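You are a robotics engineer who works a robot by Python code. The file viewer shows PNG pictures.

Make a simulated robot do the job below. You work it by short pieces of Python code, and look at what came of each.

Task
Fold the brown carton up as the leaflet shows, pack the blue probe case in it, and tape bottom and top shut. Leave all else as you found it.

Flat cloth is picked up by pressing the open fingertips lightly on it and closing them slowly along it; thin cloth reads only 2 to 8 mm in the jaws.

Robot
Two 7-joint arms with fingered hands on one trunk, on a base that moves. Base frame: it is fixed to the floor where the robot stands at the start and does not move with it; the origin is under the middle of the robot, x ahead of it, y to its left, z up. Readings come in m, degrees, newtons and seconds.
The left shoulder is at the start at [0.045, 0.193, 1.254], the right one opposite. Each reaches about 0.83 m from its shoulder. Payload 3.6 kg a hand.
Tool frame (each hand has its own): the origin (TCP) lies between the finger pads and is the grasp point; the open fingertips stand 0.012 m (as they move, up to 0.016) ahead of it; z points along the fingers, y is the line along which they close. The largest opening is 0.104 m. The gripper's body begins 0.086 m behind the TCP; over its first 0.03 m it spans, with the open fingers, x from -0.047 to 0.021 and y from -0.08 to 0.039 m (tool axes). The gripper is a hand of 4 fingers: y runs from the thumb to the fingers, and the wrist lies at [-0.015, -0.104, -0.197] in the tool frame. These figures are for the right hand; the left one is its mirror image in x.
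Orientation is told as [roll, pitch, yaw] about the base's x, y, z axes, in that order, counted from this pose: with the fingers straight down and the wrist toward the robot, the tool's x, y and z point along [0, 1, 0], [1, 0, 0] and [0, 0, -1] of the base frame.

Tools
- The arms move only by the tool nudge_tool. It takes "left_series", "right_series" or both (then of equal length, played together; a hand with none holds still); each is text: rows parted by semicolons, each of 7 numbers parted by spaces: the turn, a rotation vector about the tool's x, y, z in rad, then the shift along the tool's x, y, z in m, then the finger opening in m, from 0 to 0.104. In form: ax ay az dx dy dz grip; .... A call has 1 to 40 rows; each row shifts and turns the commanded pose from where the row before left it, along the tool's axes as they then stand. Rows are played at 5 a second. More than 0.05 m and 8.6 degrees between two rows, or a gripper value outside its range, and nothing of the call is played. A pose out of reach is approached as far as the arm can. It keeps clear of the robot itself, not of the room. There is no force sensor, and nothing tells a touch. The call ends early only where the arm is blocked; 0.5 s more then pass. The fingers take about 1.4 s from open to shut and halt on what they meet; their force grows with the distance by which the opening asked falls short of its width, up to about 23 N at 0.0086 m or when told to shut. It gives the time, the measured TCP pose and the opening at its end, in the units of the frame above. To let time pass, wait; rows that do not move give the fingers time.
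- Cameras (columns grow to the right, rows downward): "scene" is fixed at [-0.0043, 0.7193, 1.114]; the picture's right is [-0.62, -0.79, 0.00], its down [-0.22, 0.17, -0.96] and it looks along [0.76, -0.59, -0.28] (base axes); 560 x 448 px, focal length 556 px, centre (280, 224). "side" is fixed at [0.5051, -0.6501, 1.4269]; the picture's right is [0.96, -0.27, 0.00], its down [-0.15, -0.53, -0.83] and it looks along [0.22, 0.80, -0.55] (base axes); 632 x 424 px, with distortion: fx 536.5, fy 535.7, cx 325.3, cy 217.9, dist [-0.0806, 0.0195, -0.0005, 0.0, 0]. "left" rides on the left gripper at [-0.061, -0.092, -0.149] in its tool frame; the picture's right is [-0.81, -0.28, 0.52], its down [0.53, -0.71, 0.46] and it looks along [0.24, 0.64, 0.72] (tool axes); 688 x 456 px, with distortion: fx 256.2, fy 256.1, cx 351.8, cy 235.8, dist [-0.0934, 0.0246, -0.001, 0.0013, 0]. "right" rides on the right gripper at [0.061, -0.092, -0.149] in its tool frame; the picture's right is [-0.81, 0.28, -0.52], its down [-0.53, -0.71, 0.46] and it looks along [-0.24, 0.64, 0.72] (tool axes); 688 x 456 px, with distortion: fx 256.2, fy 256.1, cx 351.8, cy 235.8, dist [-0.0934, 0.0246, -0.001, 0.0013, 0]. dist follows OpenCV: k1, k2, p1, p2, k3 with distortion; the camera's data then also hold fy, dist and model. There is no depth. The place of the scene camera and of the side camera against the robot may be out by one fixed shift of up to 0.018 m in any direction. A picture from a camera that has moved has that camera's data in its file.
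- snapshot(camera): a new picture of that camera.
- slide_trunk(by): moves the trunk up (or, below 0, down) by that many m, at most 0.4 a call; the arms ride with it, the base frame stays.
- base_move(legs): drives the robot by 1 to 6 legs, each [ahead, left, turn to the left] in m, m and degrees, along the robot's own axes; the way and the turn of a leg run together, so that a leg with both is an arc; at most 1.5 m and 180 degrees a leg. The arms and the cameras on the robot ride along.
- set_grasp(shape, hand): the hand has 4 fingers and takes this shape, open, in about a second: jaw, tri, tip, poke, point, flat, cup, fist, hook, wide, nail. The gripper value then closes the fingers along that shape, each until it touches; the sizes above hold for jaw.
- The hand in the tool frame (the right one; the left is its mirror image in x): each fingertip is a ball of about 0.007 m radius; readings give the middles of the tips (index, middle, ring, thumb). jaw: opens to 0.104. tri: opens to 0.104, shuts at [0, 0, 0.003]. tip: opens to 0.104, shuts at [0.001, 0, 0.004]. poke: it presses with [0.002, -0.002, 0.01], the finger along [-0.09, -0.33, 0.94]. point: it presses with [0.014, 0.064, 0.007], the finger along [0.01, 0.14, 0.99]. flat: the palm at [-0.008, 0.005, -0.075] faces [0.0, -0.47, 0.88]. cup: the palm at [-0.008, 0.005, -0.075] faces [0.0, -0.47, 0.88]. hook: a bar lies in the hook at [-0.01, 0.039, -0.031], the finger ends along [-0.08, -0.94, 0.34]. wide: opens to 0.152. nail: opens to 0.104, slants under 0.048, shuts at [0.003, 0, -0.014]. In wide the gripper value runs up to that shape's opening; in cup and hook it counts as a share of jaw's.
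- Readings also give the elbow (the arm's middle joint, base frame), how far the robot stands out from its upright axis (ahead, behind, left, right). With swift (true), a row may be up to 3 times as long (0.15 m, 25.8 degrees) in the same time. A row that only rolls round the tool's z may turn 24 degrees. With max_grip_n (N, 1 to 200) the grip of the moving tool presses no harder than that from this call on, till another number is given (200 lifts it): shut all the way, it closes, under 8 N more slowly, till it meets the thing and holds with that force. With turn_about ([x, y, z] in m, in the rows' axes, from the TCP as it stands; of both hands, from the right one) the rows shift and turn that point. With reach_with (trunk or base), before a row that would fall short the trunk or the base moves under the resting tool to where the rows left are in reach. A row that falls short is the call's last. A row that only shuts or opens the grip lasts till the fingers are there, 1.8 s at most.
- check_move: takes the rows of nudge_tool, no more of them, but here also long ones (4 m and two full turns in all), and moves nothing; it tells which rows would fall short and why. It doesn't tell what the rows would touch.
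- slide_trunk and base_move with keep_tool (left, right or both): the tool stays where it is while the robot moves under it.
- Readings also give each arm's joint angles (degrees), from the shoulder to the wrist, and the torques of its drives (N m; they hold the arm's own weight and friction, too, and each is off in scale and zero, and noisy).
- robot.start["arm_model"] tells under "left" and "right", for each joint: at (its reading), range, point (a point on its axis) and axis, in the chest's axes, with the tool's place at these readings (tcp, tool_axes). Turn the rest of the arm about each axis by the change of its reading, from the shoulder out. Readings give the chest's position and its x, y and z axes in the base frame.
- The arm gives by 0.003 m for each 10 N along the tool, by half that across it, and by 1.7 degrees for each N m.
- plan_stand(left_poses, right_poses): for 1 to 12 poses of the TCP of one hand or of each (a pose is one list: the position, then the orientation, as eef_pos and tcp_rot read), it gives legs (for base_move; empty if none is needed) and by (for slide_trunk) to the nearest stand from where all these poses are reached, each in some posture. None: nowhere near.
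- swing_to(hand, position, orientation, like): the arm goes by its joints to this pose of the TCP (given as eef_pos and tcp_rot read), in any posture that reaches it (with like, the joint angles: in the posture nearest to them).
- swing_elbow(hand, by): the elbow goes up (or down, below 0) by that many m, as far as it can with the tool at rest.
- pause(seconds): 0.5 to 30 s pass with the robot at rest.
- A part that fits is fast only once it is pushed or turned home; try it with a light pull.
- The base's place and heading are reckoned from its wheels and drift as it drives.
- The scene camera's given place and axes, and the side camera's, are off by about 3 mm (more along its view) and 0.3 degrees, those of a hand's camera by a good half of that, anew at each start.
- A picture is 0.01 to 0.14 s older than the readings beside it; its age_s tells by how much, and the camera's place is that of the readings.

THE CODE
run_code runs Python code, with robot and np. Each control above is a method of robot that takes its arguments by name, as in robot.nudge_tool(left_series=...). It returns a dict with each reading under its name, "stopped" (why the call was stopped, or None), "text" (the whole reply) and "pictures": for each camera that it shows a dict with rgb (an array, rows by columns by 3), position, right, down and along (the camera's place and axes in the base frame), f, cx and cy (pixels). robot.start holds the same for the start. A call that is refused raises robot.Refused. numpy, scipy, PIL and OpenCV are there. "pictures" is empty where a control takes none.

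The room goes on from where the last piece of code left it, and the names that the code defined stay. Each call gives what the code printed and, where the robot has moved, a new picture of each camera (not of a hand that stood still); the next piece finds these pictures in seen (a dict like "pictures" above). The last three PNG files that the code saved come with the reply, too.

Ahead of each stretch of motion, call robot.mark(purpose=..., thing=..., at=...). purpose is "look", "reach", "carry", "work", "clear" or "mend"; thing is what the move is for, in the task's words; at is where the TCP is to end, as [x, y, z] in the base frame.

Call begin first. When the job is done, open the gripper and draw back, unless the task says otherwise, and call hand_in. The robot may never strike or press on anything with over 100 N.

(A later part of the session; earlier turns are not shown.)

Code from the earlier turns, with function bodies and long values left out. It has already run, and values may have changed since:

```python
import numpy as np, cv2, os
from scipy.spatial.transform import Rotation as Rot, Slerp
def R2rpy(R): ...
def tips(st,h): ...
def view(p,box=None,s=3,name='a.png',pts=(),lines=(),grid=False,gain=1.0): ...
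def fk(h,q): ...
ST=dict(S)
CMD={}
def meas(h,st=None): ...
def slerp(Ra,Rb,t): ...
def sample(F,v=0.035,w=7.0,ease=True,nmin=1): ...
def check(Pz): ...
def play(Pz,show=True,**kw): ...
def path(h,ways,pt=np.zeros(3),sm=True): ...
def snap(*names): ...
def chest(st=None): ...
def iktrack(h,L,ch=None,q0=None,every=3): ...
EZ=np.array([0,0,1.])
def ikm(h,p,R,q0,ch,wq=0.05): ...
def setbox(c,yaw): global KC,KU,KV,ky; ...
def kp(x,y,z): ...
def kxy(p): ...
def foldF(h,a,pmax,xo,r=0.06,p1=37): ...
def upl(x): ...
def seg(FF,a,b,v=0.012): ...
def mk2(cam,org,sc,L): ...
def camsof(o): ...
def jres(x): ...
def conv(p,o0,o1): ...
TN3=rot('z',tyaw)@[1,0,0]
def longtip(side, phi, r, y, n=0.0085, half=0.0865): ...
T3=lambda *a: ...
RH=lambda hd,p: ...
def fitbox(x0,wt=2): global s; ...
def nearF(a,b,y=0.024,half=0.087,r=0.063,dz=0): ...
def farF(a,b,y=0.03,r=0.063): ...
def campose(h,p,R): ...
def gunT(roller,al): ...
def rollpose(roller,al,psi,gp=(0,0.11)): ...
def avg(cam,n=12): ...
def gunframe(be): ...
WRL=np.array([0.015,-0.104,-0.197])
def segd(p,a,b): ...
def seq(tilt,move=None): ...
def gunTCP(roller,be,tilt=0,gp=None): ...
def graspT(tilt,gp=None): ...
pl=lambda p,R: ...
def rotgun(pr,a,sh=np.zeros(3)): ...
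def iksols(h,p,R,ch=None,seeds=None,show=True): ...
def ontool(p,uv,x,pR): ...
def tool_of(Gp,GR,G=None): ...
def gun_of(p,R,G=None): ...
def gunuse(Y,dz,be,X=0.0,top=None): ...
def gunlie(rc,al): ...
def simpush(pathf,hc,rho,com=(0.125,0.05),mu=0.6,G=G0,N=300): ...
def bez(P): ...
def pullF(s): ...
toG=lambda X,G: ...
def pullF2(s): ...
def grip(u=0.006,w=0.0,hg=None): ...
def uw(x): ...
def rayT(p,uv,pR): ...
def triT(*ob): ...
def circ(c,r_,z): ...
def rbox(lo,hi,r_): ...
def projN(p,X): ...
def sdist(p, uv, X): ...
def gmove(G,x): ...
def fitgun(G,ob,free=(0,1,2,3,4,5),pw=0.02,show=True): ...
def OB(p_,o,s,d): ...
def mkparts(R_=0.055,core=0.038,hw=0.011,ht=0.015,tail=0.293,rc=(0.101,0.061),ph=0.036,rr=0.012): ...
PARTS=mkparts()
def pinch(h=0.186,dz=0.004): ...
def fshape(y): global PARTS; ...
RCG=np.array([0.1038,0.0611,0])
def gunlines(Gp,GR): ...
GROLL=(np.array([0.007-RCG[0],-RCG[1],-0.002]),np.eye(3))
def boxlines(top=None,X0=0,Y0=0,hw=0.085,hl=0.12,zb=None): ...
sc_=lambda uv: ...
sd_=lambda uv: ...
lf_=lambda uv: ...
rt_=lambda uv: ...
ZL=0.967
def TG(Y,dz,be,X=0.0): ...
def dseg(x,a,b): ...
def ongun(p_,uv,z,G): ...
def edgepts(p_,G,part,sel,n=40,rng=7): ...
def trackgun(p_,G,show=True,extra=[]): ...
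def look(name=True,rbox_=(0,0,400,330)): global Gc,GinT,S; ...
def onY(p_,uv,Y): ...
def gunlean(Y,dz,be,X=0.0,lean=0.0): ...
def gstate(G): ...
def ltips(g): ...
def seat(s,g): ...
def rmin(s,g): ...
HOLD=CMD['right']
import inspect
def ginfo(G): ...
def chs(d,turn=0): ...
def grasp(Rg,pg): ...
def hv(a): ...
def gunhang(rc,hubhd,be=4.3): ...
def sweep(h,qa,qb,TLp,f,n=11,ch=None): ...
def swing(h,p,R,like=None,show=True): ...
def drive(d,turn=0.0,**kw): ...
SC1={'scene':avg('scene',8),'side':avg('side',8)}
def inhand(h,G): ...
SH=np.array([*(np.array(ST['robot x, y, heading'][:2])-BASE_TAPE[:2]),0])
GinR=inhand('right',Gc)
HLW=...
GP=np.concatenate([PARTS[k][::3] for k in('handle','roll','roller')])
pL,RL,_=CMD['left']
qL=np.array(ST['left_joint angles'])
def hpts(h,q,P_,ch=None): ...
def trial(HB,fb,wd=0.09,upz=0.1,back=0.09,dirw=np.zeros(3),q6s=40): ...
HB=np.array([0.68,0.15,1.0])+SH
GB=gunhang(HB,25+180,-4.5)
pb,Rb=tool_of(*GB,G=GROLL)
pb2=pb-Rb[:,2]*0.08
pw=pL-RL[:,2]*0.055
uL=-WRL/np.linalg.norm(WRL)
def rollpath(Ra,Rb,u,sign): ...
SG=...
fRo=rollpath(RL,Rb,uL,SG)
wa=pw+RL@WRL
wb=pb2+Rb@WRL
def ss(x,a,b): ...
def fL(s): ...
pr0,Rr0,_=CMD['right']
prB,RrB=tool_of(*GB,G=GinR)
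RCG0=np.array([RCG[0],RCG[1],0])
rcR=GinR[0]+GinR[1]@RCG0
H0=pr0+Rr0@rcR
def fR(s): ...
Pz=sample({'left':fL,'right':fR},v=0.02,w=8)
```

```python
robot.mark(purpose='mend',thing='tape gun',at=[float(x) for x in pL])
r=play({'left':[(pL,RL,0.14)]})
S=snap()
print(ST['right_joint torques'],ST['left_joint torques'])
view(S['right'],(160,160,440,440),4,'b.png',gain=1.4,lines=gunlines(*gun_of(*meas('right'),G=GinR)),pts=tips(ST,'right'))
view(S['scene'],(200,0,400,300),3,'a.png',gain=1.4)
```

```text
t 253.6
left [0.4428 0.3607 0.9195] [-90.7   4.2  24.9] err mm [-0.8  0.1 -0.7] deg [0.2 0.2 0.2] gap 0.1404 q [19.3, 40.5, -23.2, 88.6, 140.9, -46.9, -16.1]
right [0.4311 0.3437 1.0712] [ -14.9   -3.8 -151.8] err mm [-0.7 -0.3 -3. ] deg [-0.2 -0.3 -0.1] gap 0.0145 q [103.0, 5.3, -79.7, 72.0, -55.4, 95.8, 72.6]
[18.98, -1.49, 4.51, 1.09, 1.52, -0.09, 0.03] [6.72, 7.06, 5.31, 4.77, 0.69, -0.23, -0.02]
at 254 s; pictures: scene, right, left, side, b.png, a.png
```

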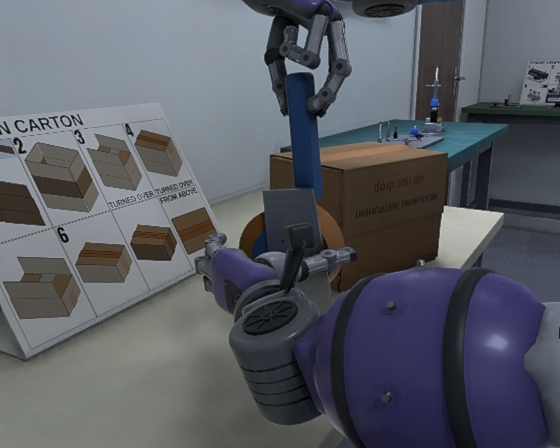

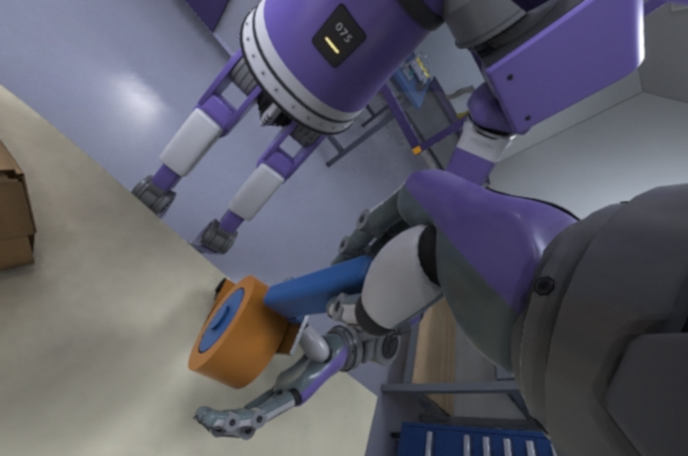

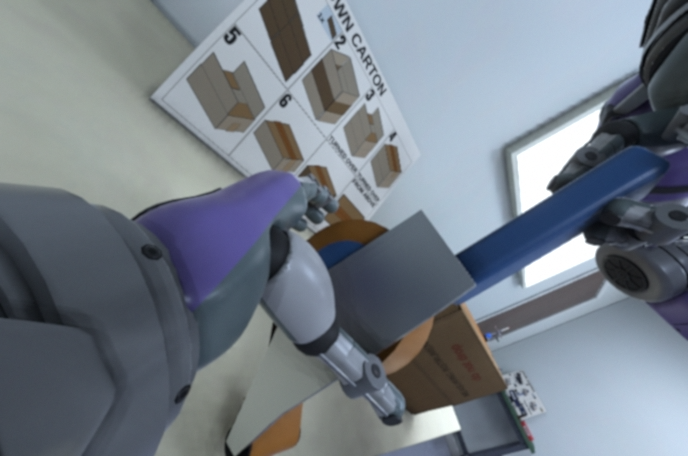

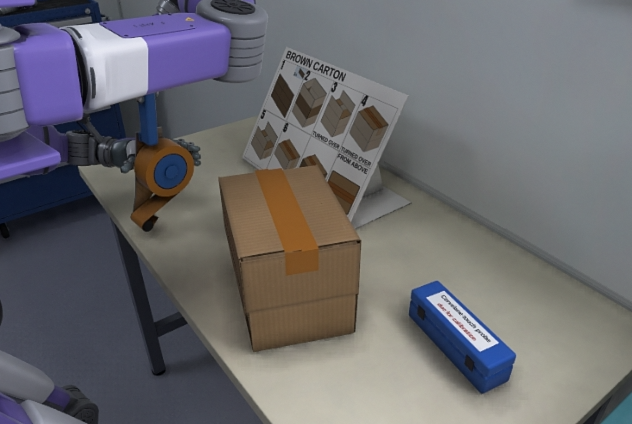

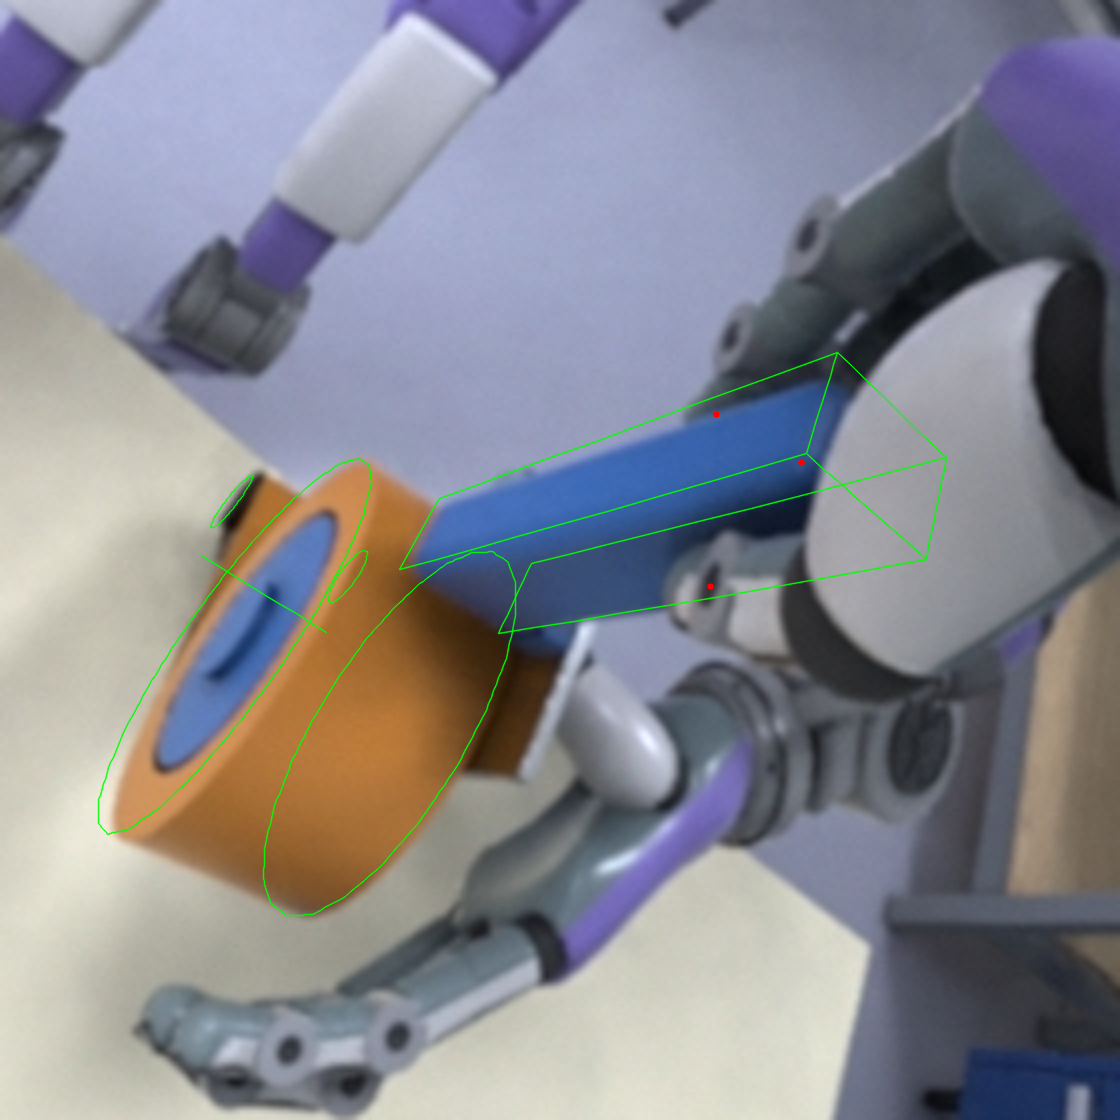

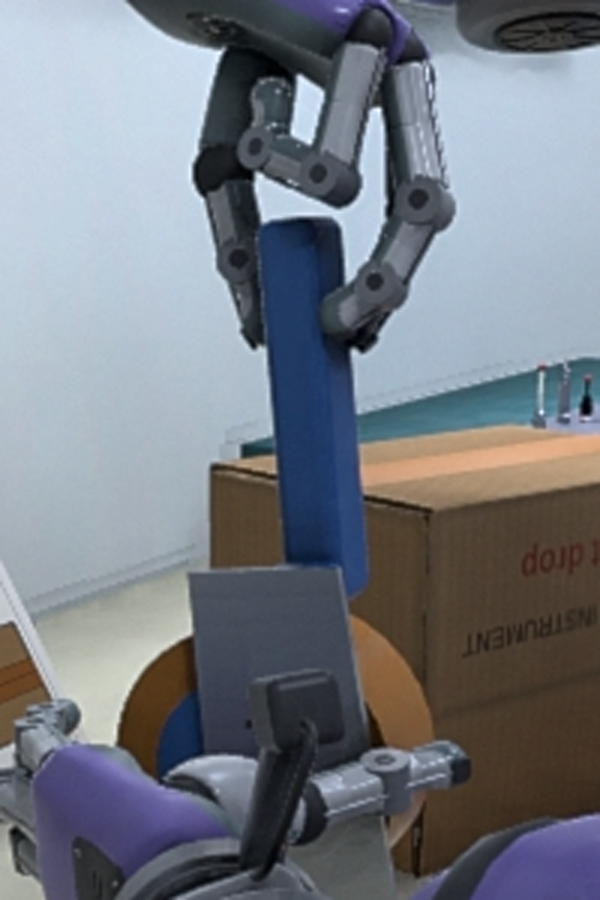

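```python
def fL(s):
    s1=np.clip(s/0.14,0,1);u=np.clip((s-0.12)/0.88,0,1)
    R=fRo(u);w=wa+(wb-wa)*u+(EZ*0.05-hv(10)*0.025)*np.sin(np.pi*u)+RL[:,2]*0.055*(1-s1)
    return (w-R@WRL,R,0.14)
def fR(s):
    u=ss(s,-0.15,0.9);u=(u-ss(0,-0.15,0.9))/(1-ss(0,-0.15,0.9))
    a,b,c_,d=H0,H0+RL[:,2]*0.07+EZ*0.015,HB+np.array([-0.03,-0.05,0]),HB
    H=(1-u)**3*a+3*u*(1-u)**2*b+3*u*u*(1-u)*c_+u**3*d
    R=slerp(Rr0,RrB,ss(s,0.0,1.0));return (H-R@rcR,R,0.0)
Pz=sample({'left':fL,'right':fR},v=0.02,w=8)
cl=[]
for (a,Ra,_),(b,Rb_,_) in list(zip(Pz['left'],Pz['right'])):
    G=gun_of(b,Rb_,GinR);X=G[0]+GP@G[1].T;T=a+HLW@Ra.T;cl.append(np.linalg.norm(T[:,None]-X[None],axis=2).min().round(3))
print(cl)
r=check(Pz)
if 'every row is in reach' in r['text'] and min(cl[2:])>0.04:
    robot.mark(purpose='mend',thing='tape gun',at=[float(x) for x in pb2])
    r=play(Pz)
    S=snap();Gc=gun_of(*meas('right'),G=GinR)
    view(S['left'],None,2,'a.png',gain=1.4,lines=gunlines(*Gc))
    view(S['right'],(160,160,440,440),4,'b.png',gain=1.4,lines=gunlines(*Gc),pts=tips(ST,'right'))
```

```text
[np.float64(0.022), np.float64(0.043), np.float64(0.068), np.float64(0.074), np.float64(0.074), np.float64(0.075), np.float64(0.077), np.float64(0.079), np.float64(0.083), np.float64(0.079), np.float64(0.073), np.float64(0.064), np.float64(0.058), np.float64(0.055), np.float64(0.056), np.float64(0.053), np.float64(0.054), np.float64(0.057), np.float64(0.061), np.float64(0.068), np.float64(0.072), np.float64(0.076), np.float64(0.078), np.float64(0.077), np.float64(0.075), np.float64(0.07), np.float64(0.068), np.float64(0.067)]
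28 rows; check: every row is in reach
left fingertips at the last pose, as now bent (base frame): [[0.549, 0.24, 0.98], [0.551, 0.238, 0.997], [0.549, 0.236, 1.014], [0.483, 0.378, 0.998]]
right fingertips at the last pose, as now bent (base frame): [[0.577, 0.365, 1.154], [0.593, 0.373, 1.16], [0.602, 0.35, 1.228], [0.598, 0.341, 1.156]]
t 259.5
left [0.5262 0.3133 0.9922] [ 90.4   4.7 -65.1] err mm [ 0.8  1.6 -0.8] deg [ 0.3 -0.3 -0.1] gap 0.1396 q [8.7, 20.3, -20.5, 124.5, 58.8, -25.9, -134.9]
right [0.5907 0.3556 1.1603] [-14.9  -4.1 115. ] err mm [-0.6  0.2  0.4] deg [-0.1 -0.3  0.2] gap 0.0131 q [118.3, 31.4, -86.3, 94.8, -82.2, 54.4, 159.5]
at 260 s; pictures: scene, right, left, side, a.png, b.png
```

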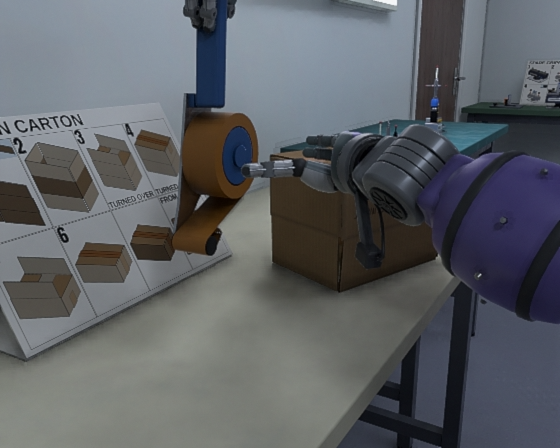

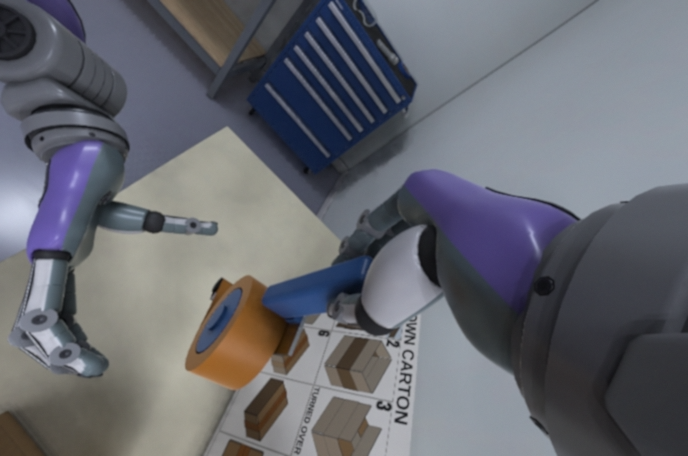

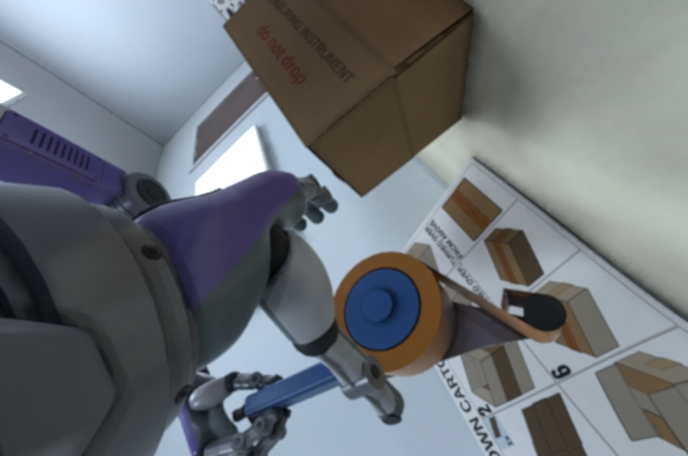

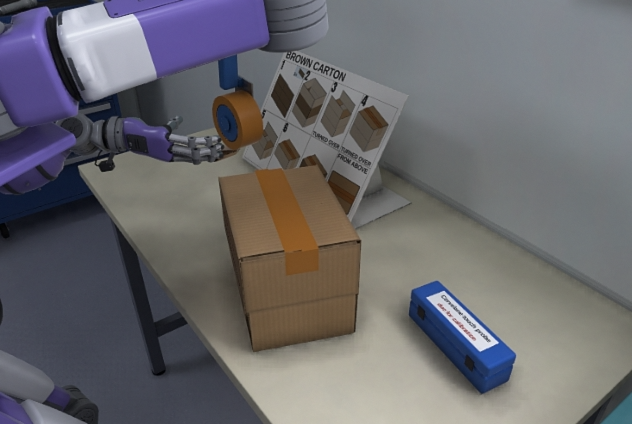

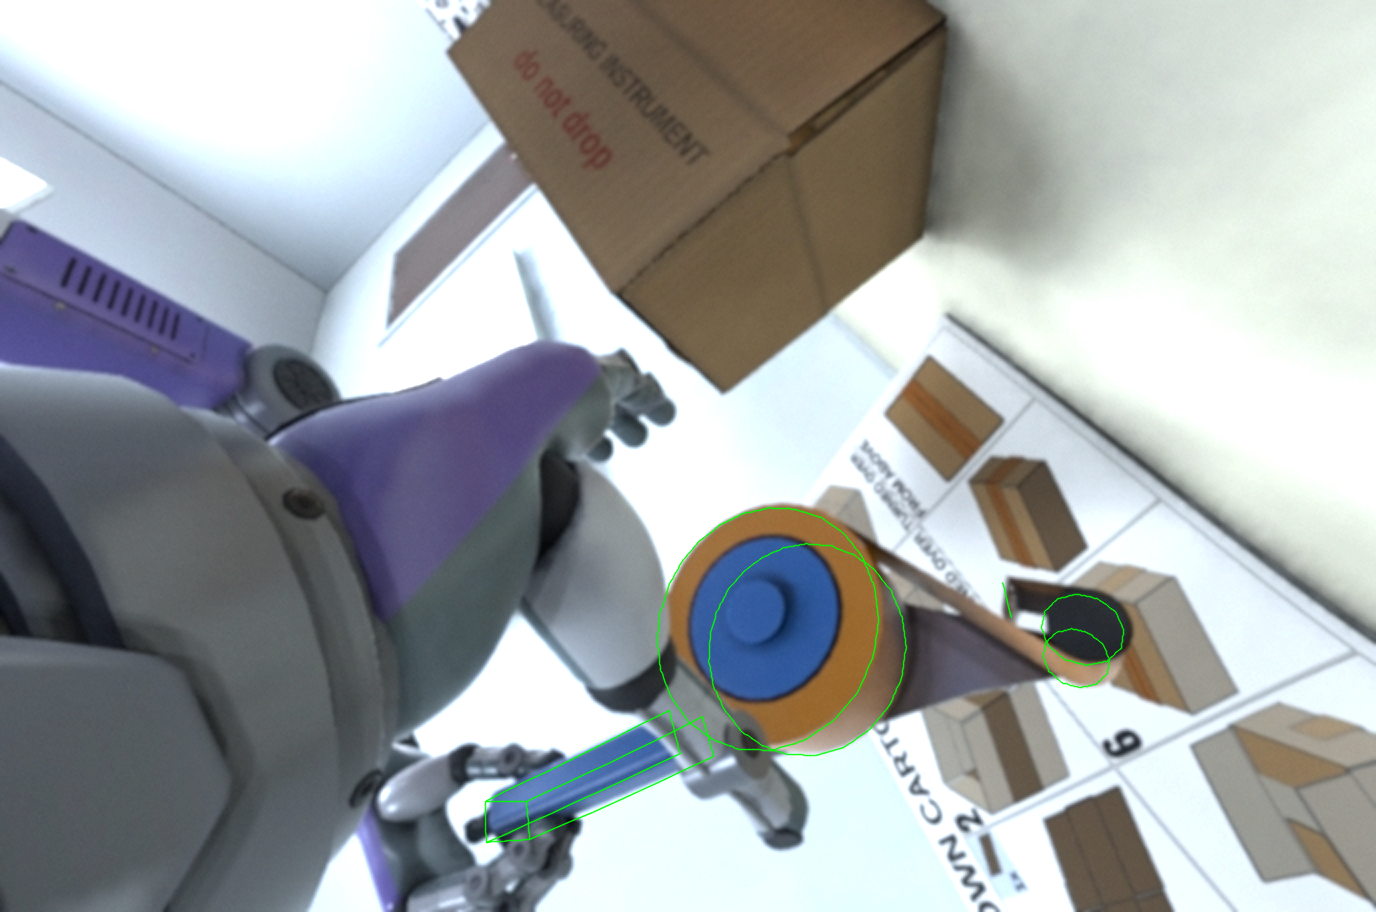

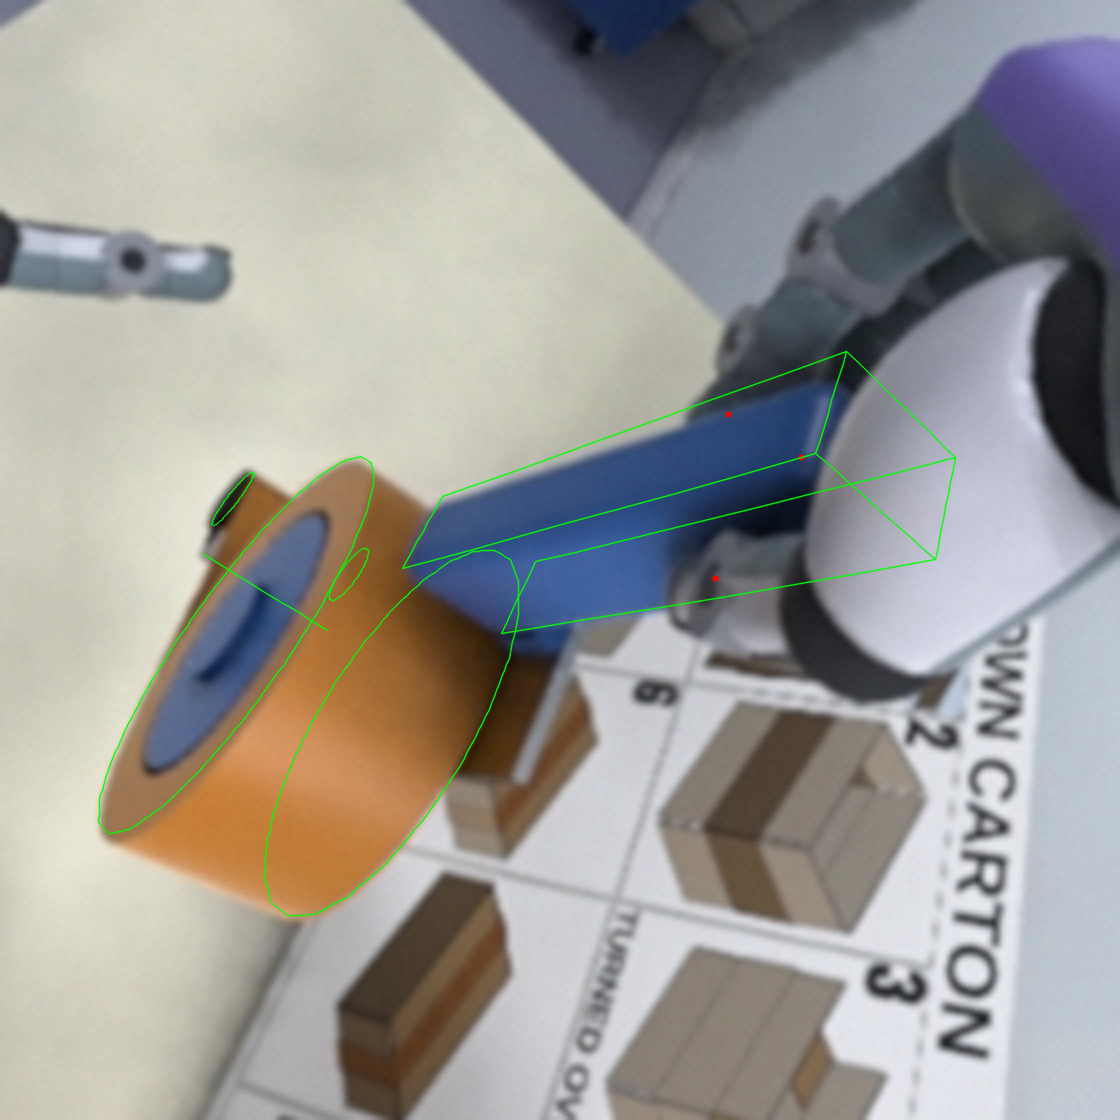

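```python
PL=avg('left',4)
for rng in(6,4):
    ob=edgepts(PL,Gc,'rollertop',lambda a,n:True,20,rng)+edgepts(PL,Gc,'core',lambda a,n:True,24,rng)+edgepts(PL,Gc,'handle',lambda a,n:270<a[0]<315,30,rng)+edgepts(PL,Gc,'rolltop',lambda a,n:n[1]<-0.4,40,rng)
    ob+=OB(S['right'],(160,160),4,{'roll':[(357,460),(104,830),(200,880),(310,918),(410,830),(400,487)],'handle':[(450,503),(650,440),(800,390),(620,622)]})
    Gc=fitgun(Gc,ob,show=False,pw=0.1)
print(len(ob),np.median([abs(sdist(a,b,Gc[0]+PARTS[k]@Gc[1].T)) for a,b,k in ob]))
GROLL2=grasp(np.eye(3),(RCG[0]-0.007,RCG[1],0.004))
pb,Rb=tool_of(*Gc,G=GROLL2);print(pb,R2rpy(Rb),CMD['left'][0])
Pz=sample({'left':path('left',[(pb-Rb[:,2]*0.045,Rb,0.14),(pb,Rb,0.135)])},v=0.025)
iktrack('left',Pz['left'])
robot.mark(purpose='mend',thing='tape gun',at=[float(x) for x in pb])
r=play(Pz)
S=snap();print(np.round([toG(t,Gc)-RCG0 for t in tips(ST,'left')],4))
view(S['left'],(200,130,688,456),2,'a.png',gain=1.4,lines=gunlines(*Gc))
view(S['right'],(100,200,380,456),4,'b.png',gain=1.4,lines=gunlines(*Gc),pts=tips(ST,'left'))
```

```text
8.103032573756483
76 0.39294291956491745
[0.6001 0.3468 0.9907] [ 89.9465   4.89   -62.7638] [0.5254 0.3117 0.993 ]
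left 0 [  10.   18.  -20.  123.   57.  -27. -134.] err 0.0 elbow [0.03 0.28 0.96] wrist [0.31 0.32 1.02]
left 3 [  20.   14.  -21.  113.   56.  -28. -133.] err 0.0 elbow [0.09 0.29 0.95] wrist [0.37 0.34 1.01]
left 4 [  22.   13.  -21.  111.   57.  -28. -134.] err 0.0 elbow [0.1  0.3  0.95] wrist [0.38 0.35 1.01]
t 261.0
left [0.5993 0.347  0.9891] [ 90.    5.  -62.7] err mm [-0.8  0.2 -1.6] deg [0.1 0.  0.1] gap 0.1374 q [22.1, 13.5, -21.4, 110.7, 56.7, -27.8, -133.7]
right [0.5909 0.3554 1.1602] [-15.   -4.1 115. ] err mm [-0.4 -0.   0.3] deg [-0.1 -0.4  0.1] gap 0.0132 q [118.4, 31.4, -86.3, 94.8, -82.3, 54.5, 159.6]
[[-0.0149  0.0713 -0.0026]
 [ 0.0024  0.0722 -0.0026]
 [ 0.0186  0.0716 -0.0038]
 [-0.009  -0.0743 -0.0043]]
at 261 s; pictures: scene, left, side, a.png, b.png
```

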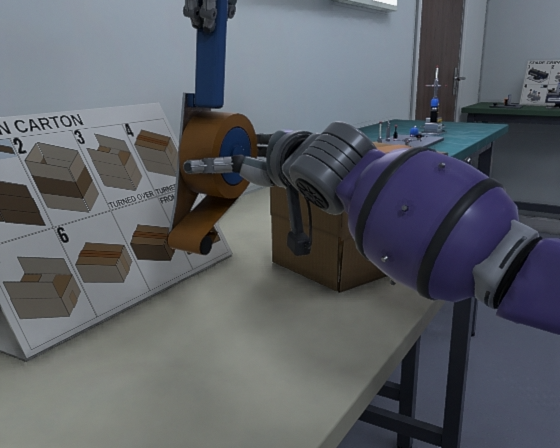

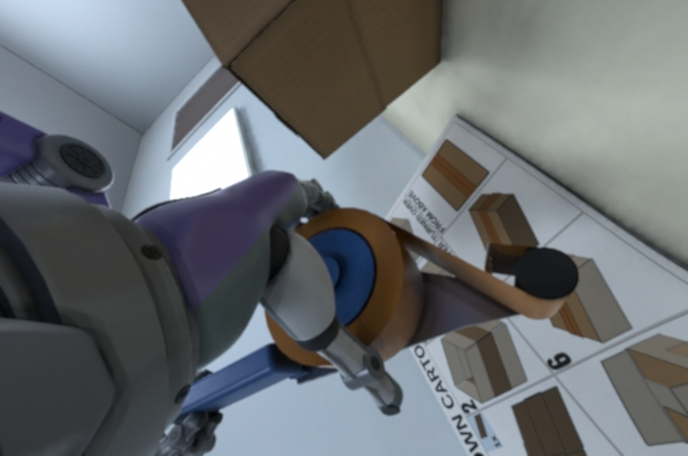

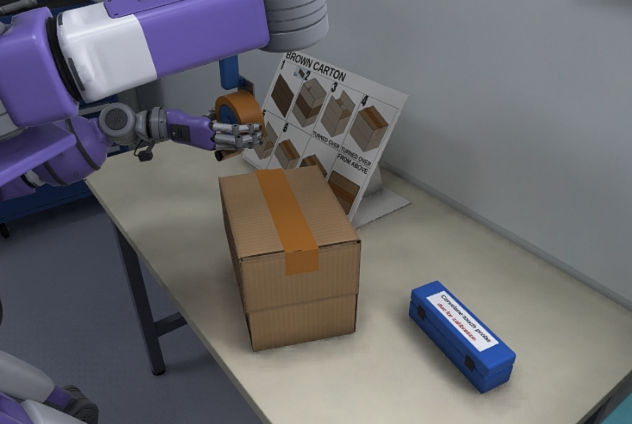

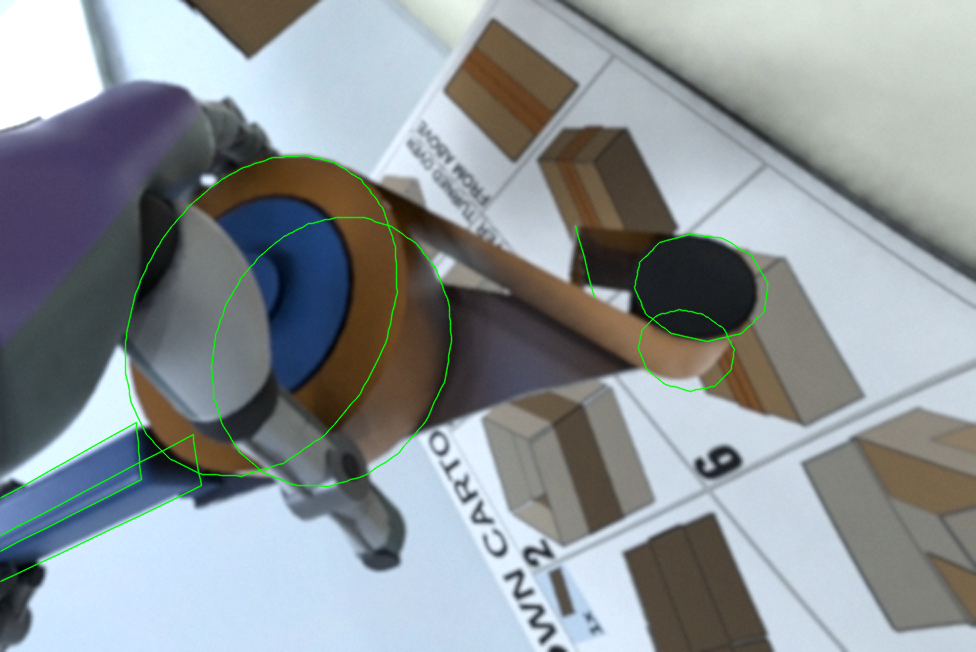

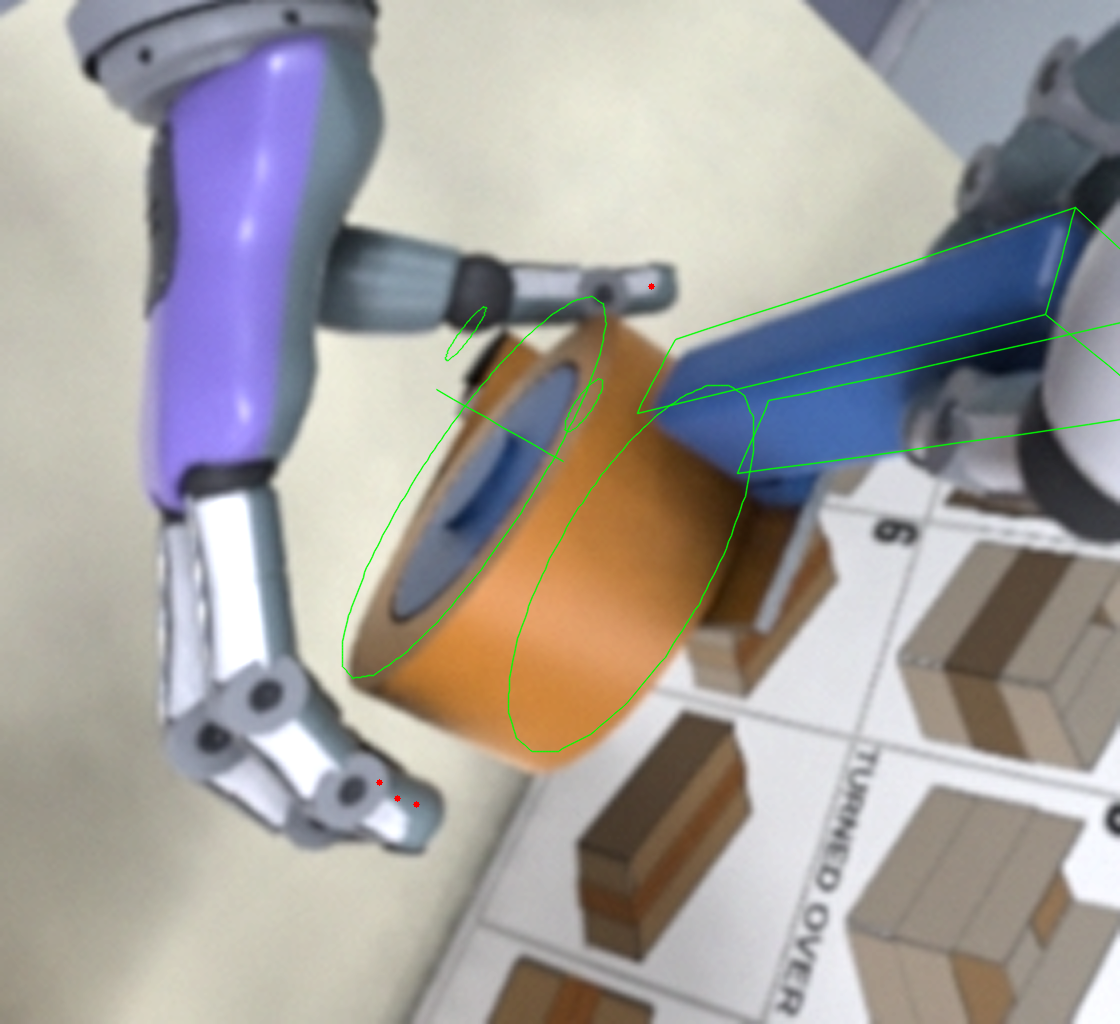

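```python
pb3=pb-Rb[:,2]*0.009
robot.mark(purpose='mend',thing='tape gun',at=[float(x) for x in pb3])
r=play({'left':[(pb3,Rb,0.125),(pb3,Rb,0.0),(pb3,Rb,0.0),(pb3,Rb,0.0),(pb3,Rb,0.0),(pb3,Rb,0.0)]})
S=snap()
Gc,GinT=trackgun(S['left'],Gc);GT=gstate(Gc)
view(S['left'],(200,130,688,456),2,'a.png',gain=1.4,lines=gunlines(*Gc))
view(S['right'],(100,200,380,456),4,'b.png',gain=1.4,lines=gunlines(*Gc),pts=tips(ST,'left'))
```

```text
t 263.2
left [0.592  0.3444 0.9892] [ 89.9   5.3 -62.8] err mm [-0.1  1.7 -1.5] deg [ 0.3  0.2 -0. ] gap 0.1095 q [20.7, 13.9, -21.2, 112.3, 55.8, -27.9, -133.1]
right [0.5906 0.3555 1.1601] [-14.9  -4.1 115. ] err mm [-0.7  0.1  0.2] deg [-0.1 -0.3  0.2] gap 0.0131 q [118.4, 31.4, -86.3, 94.8, -82.2, 54.5, 159.5]
track 46 med res 0.33 in hand [-96.4 -59.7   5.2] roll [7.3 1.6 6.3] [ 0.  -0.6  0.1] | roller k [-0.0618  0.3471  0.8987] axis k [ 0.488 -0.012] beta -4.4
roller k [-0.0618  0.3471  0.8987] beta -4.4 axis [ 0.488 -0.012] roll in hand [0.0073 0.0016 0.0063] [ 0.  -0.6  0.1]
 tips r [0.0592 0.057  0.0582 0.0603] ang [103.  86.  68. -97.] z [-0.0057 -0.0021 -0.0066 -0.005 ]
at 263 s; pictures: scene, left, side, a.png, b.png
```

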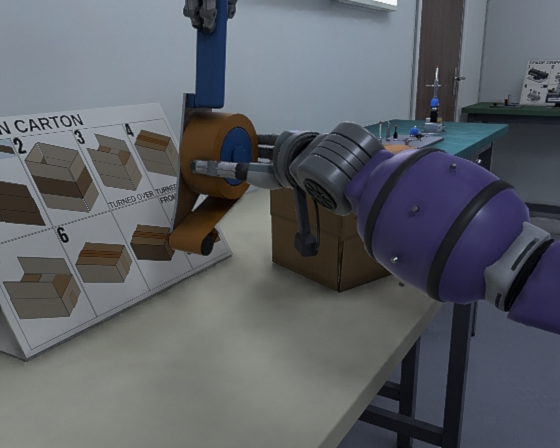

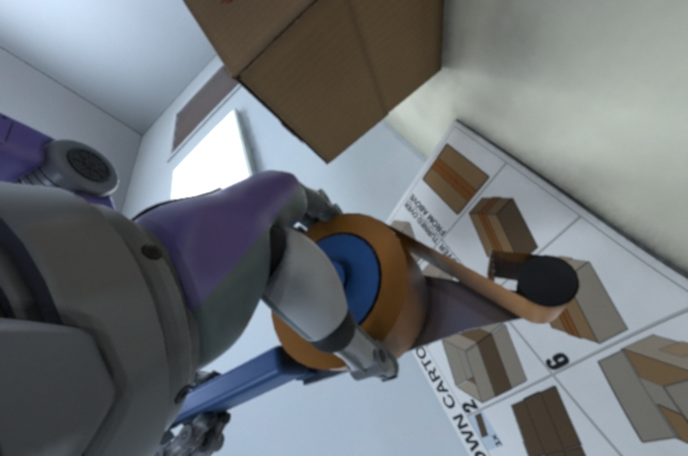

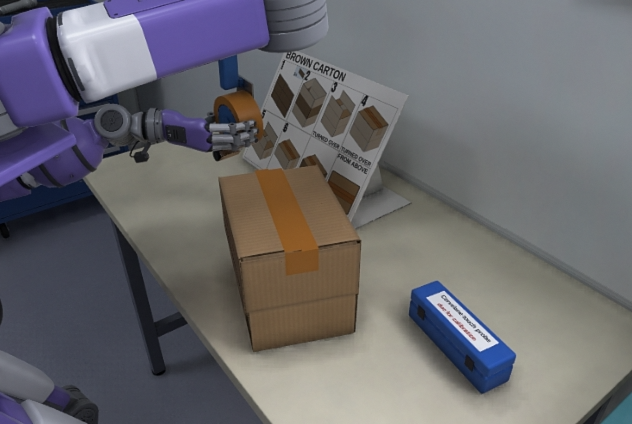

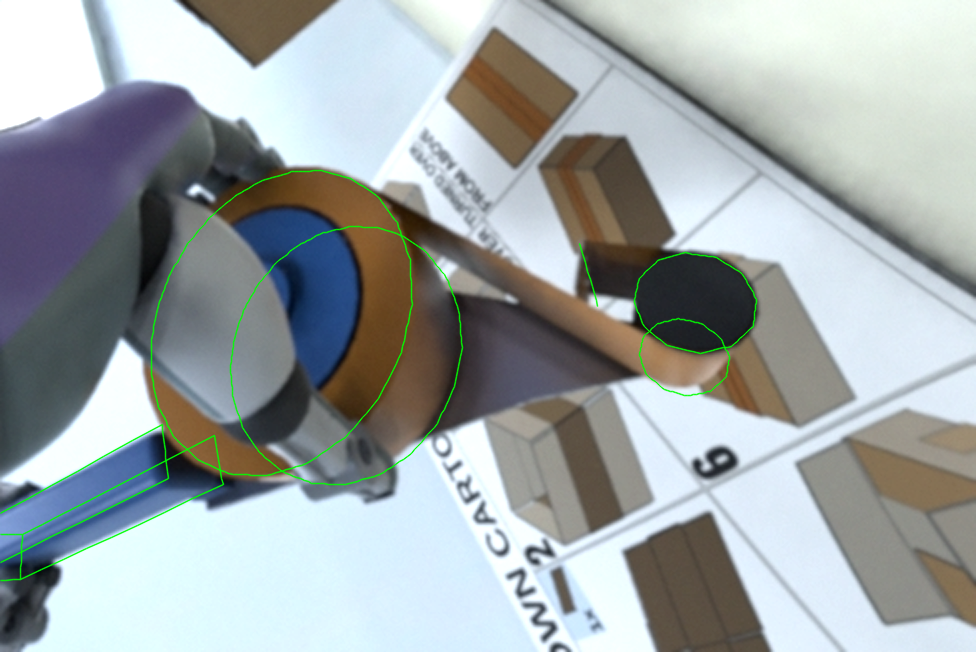

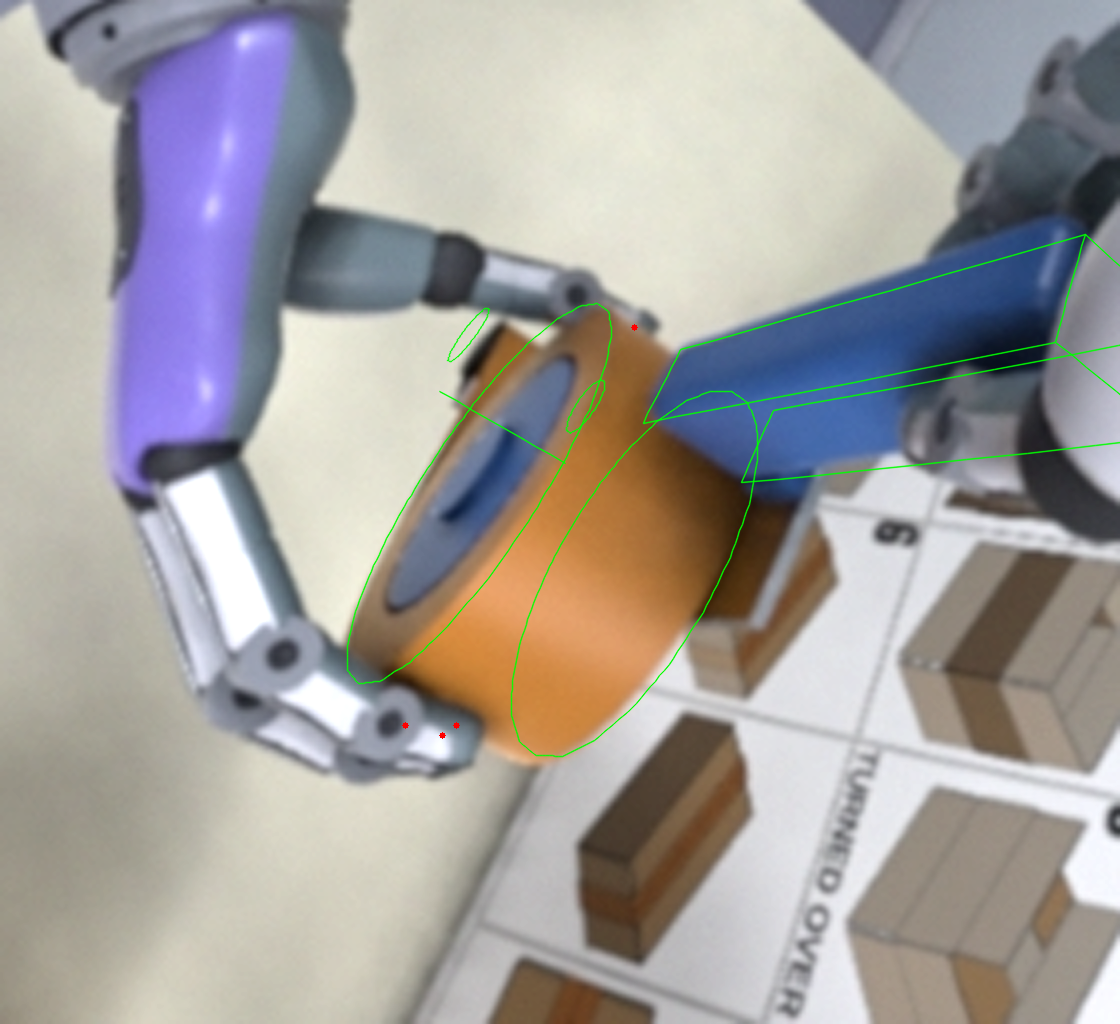

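```python
pr_,Rr_,_=CMD['right']
robot.mark(purpose='mend',thing='tape gun',at=[float(x) for x in pr_])
r=play({'left':[(pb3,Rb,0.0)]*3},show=False);print(ST['left_finger_gap'])
if ST['left_finger_gap']<0.1085:
    r=play({'right':[(pr_,Rr_,0.05)]})
S=snap()
Gc,GinT=trackgun(S['left'],Gc);GT=gstate(Gc)
print(ST['left_joint torques'])
view(S['left'],(200,130,688,456),2,'a.png',gain=1.4,lines=gunlines(*Gc))
view(S['right'],(100,200,380,456),4,'b.png',gain=1.4,lines=gunlines(*Gc),pts=tips(ST,'left'))
```

```text
0.1004
t 265.9
left [0.5914 0.3423 0.9885] [ 89.9   5.  -62.8] err mm [-0.7 -0.4 -2.2] deg [ 0.1  0.1 -0. ] gap 0.1005 q [20.7, 14.0, -21.3, 112.2, 56.1, -27.7, -133.2]
right [0.591  0.3556 1.1599] [-14.9  -4.1 115. ] err mm [-0.3  0.2 -0. ] deg [-0.1 -0.3  0.2] gap 0.0503 q [118.3, 31.3, -86.3, 94.7, -82.2, 54.5, 159.5]
track 48 med res 0.31 in hand [-97.2 -58.1   9.5] roll [7.1 2.2 9.4] [-1.9 -1.  -0.5] | roller k [-0.0576  0.3453  0.8967] axis k [ 0.458 -0.023] beta -3.4
roller k [-0.0576  0.3453  0.8967] beta -3.4 axis [ 0.458 -0.023] roll in hand [0.0071 0.0022 0.0094] [-1.9 -1.  -0.5]
 tips r [0.061  0.0581 0.059  0.0613] ang [104.  87.  71. -96.] z [-0.0061 -0.0044 -0.0073 -0.0101]
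[9.12, -1.4, 3.07, 8.25, 0.5, 1.55, -0.04]
at 266 s; pictures: scene, right, left, side, a.png, b.png
```

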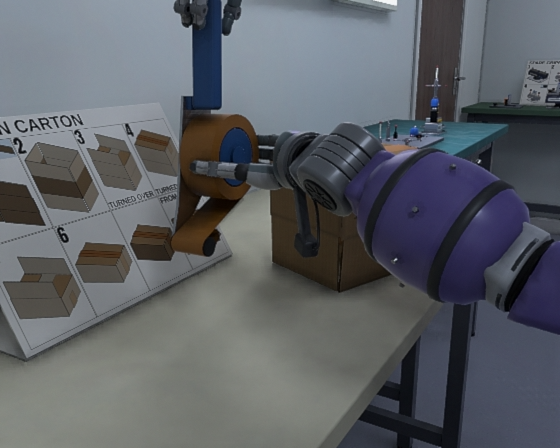

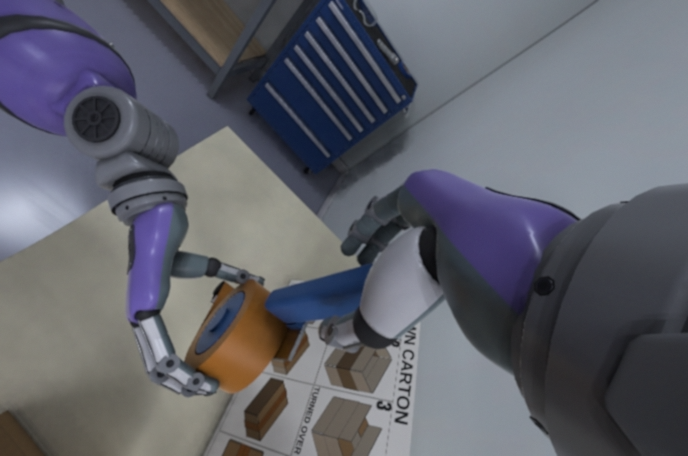

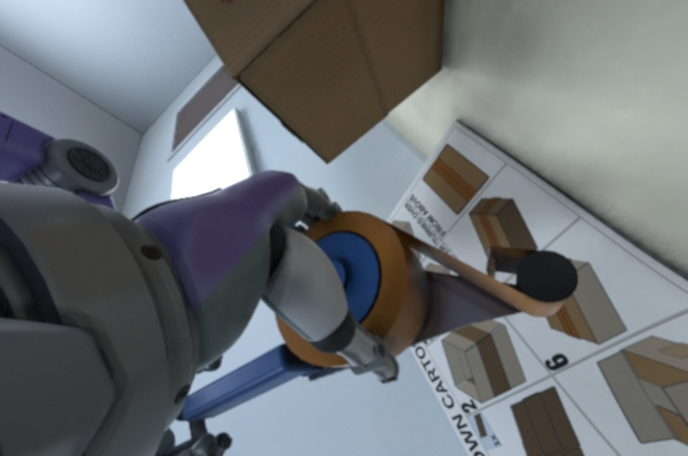

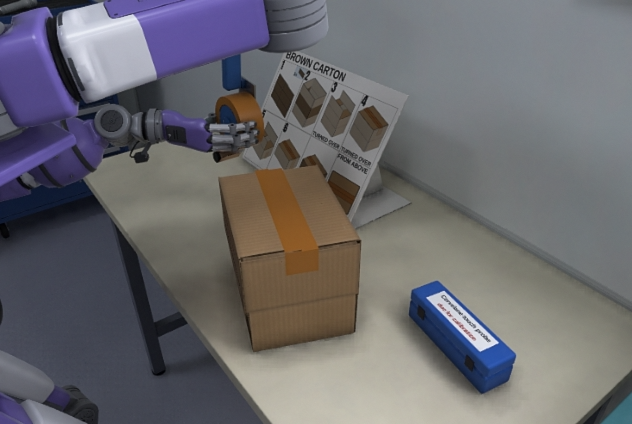

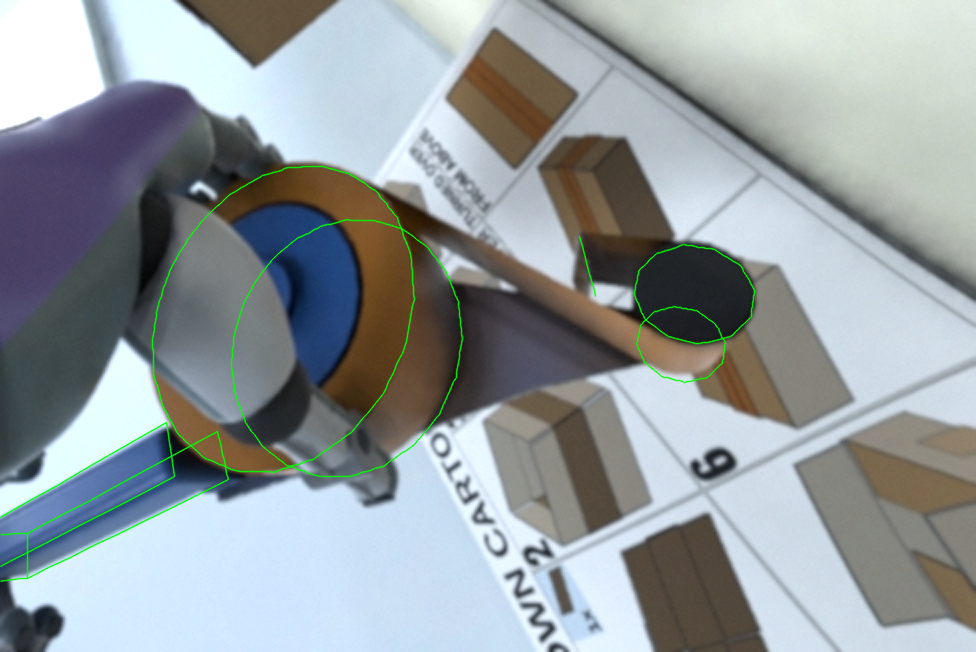

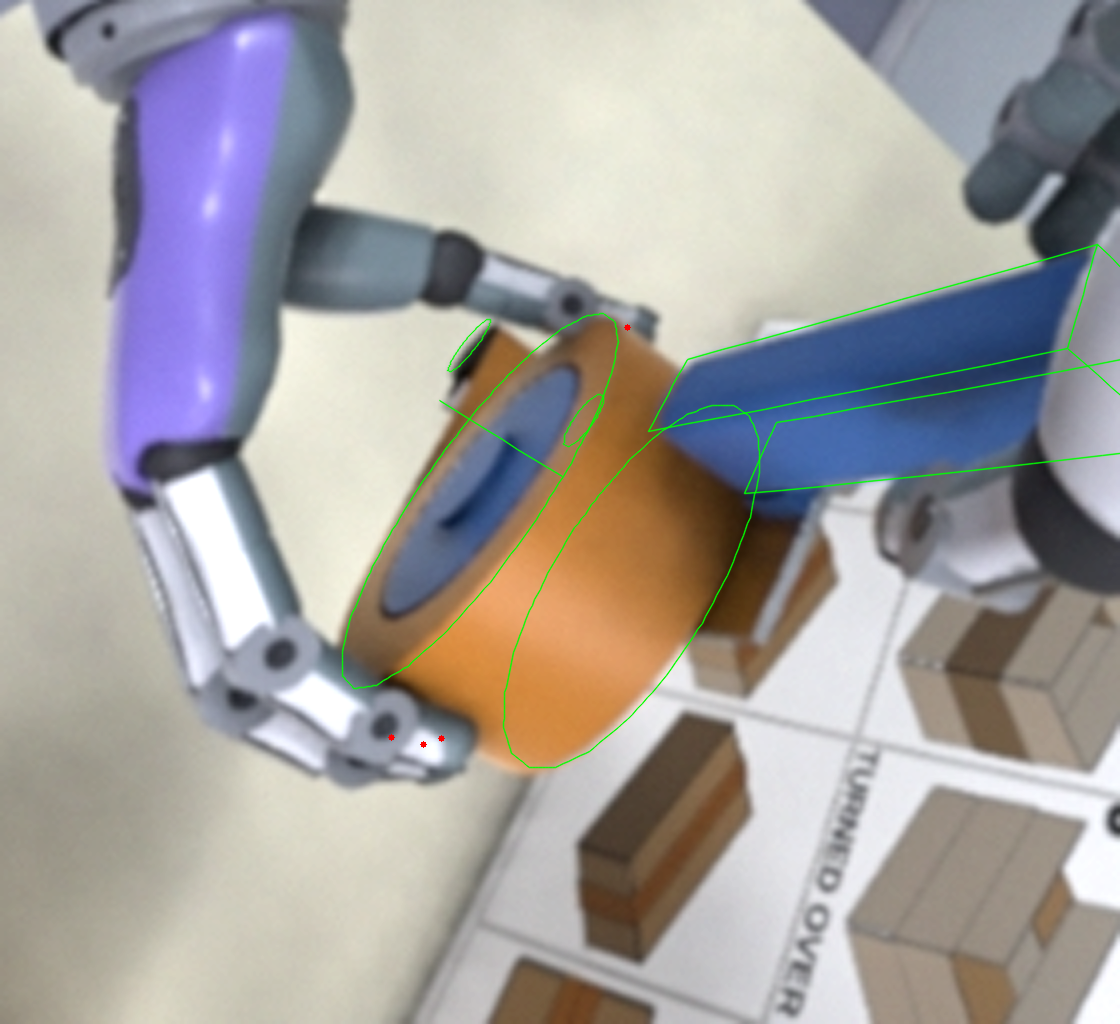

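```python
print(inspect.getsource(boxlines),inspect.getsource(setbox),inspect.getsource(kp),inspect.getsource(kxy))
print(KC,KU,KV,ZL,HOLD)
view(SC1['scene'],(255,125,465,300),6,'a.png',gain=1.5)
view(SC1['side'],(200,150,380,360),5,'b.png',gain=1.4)
```

```text
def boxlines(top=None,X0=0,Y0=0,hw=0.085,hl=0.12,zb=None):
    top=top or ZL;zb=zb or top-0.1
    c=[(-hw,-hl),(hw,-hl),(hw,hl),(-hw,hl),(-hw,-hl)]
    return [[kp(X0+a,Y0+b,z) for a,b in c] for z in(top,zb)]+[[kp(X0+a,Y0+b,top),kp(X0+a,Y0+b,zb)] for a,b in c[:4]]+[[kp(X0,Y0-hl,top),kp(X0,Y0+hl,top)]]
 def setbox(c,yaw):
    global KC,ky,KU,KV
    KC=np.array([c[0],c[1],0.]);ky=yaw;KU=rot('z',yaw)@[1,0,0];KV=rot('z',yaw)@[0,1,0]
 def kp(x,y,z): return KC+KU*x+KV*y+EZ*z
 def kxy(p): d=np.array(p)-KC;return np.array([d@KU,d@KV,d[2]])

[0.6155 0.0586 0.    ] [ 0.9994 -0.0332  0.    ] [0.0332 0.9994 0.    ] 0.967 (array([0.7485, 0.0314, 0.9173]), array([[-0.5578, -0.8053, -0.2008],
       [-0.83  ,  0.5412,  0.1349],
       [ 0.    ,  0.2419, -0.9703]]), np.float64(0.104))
at 266 s; pictures: a.png, b.png
```

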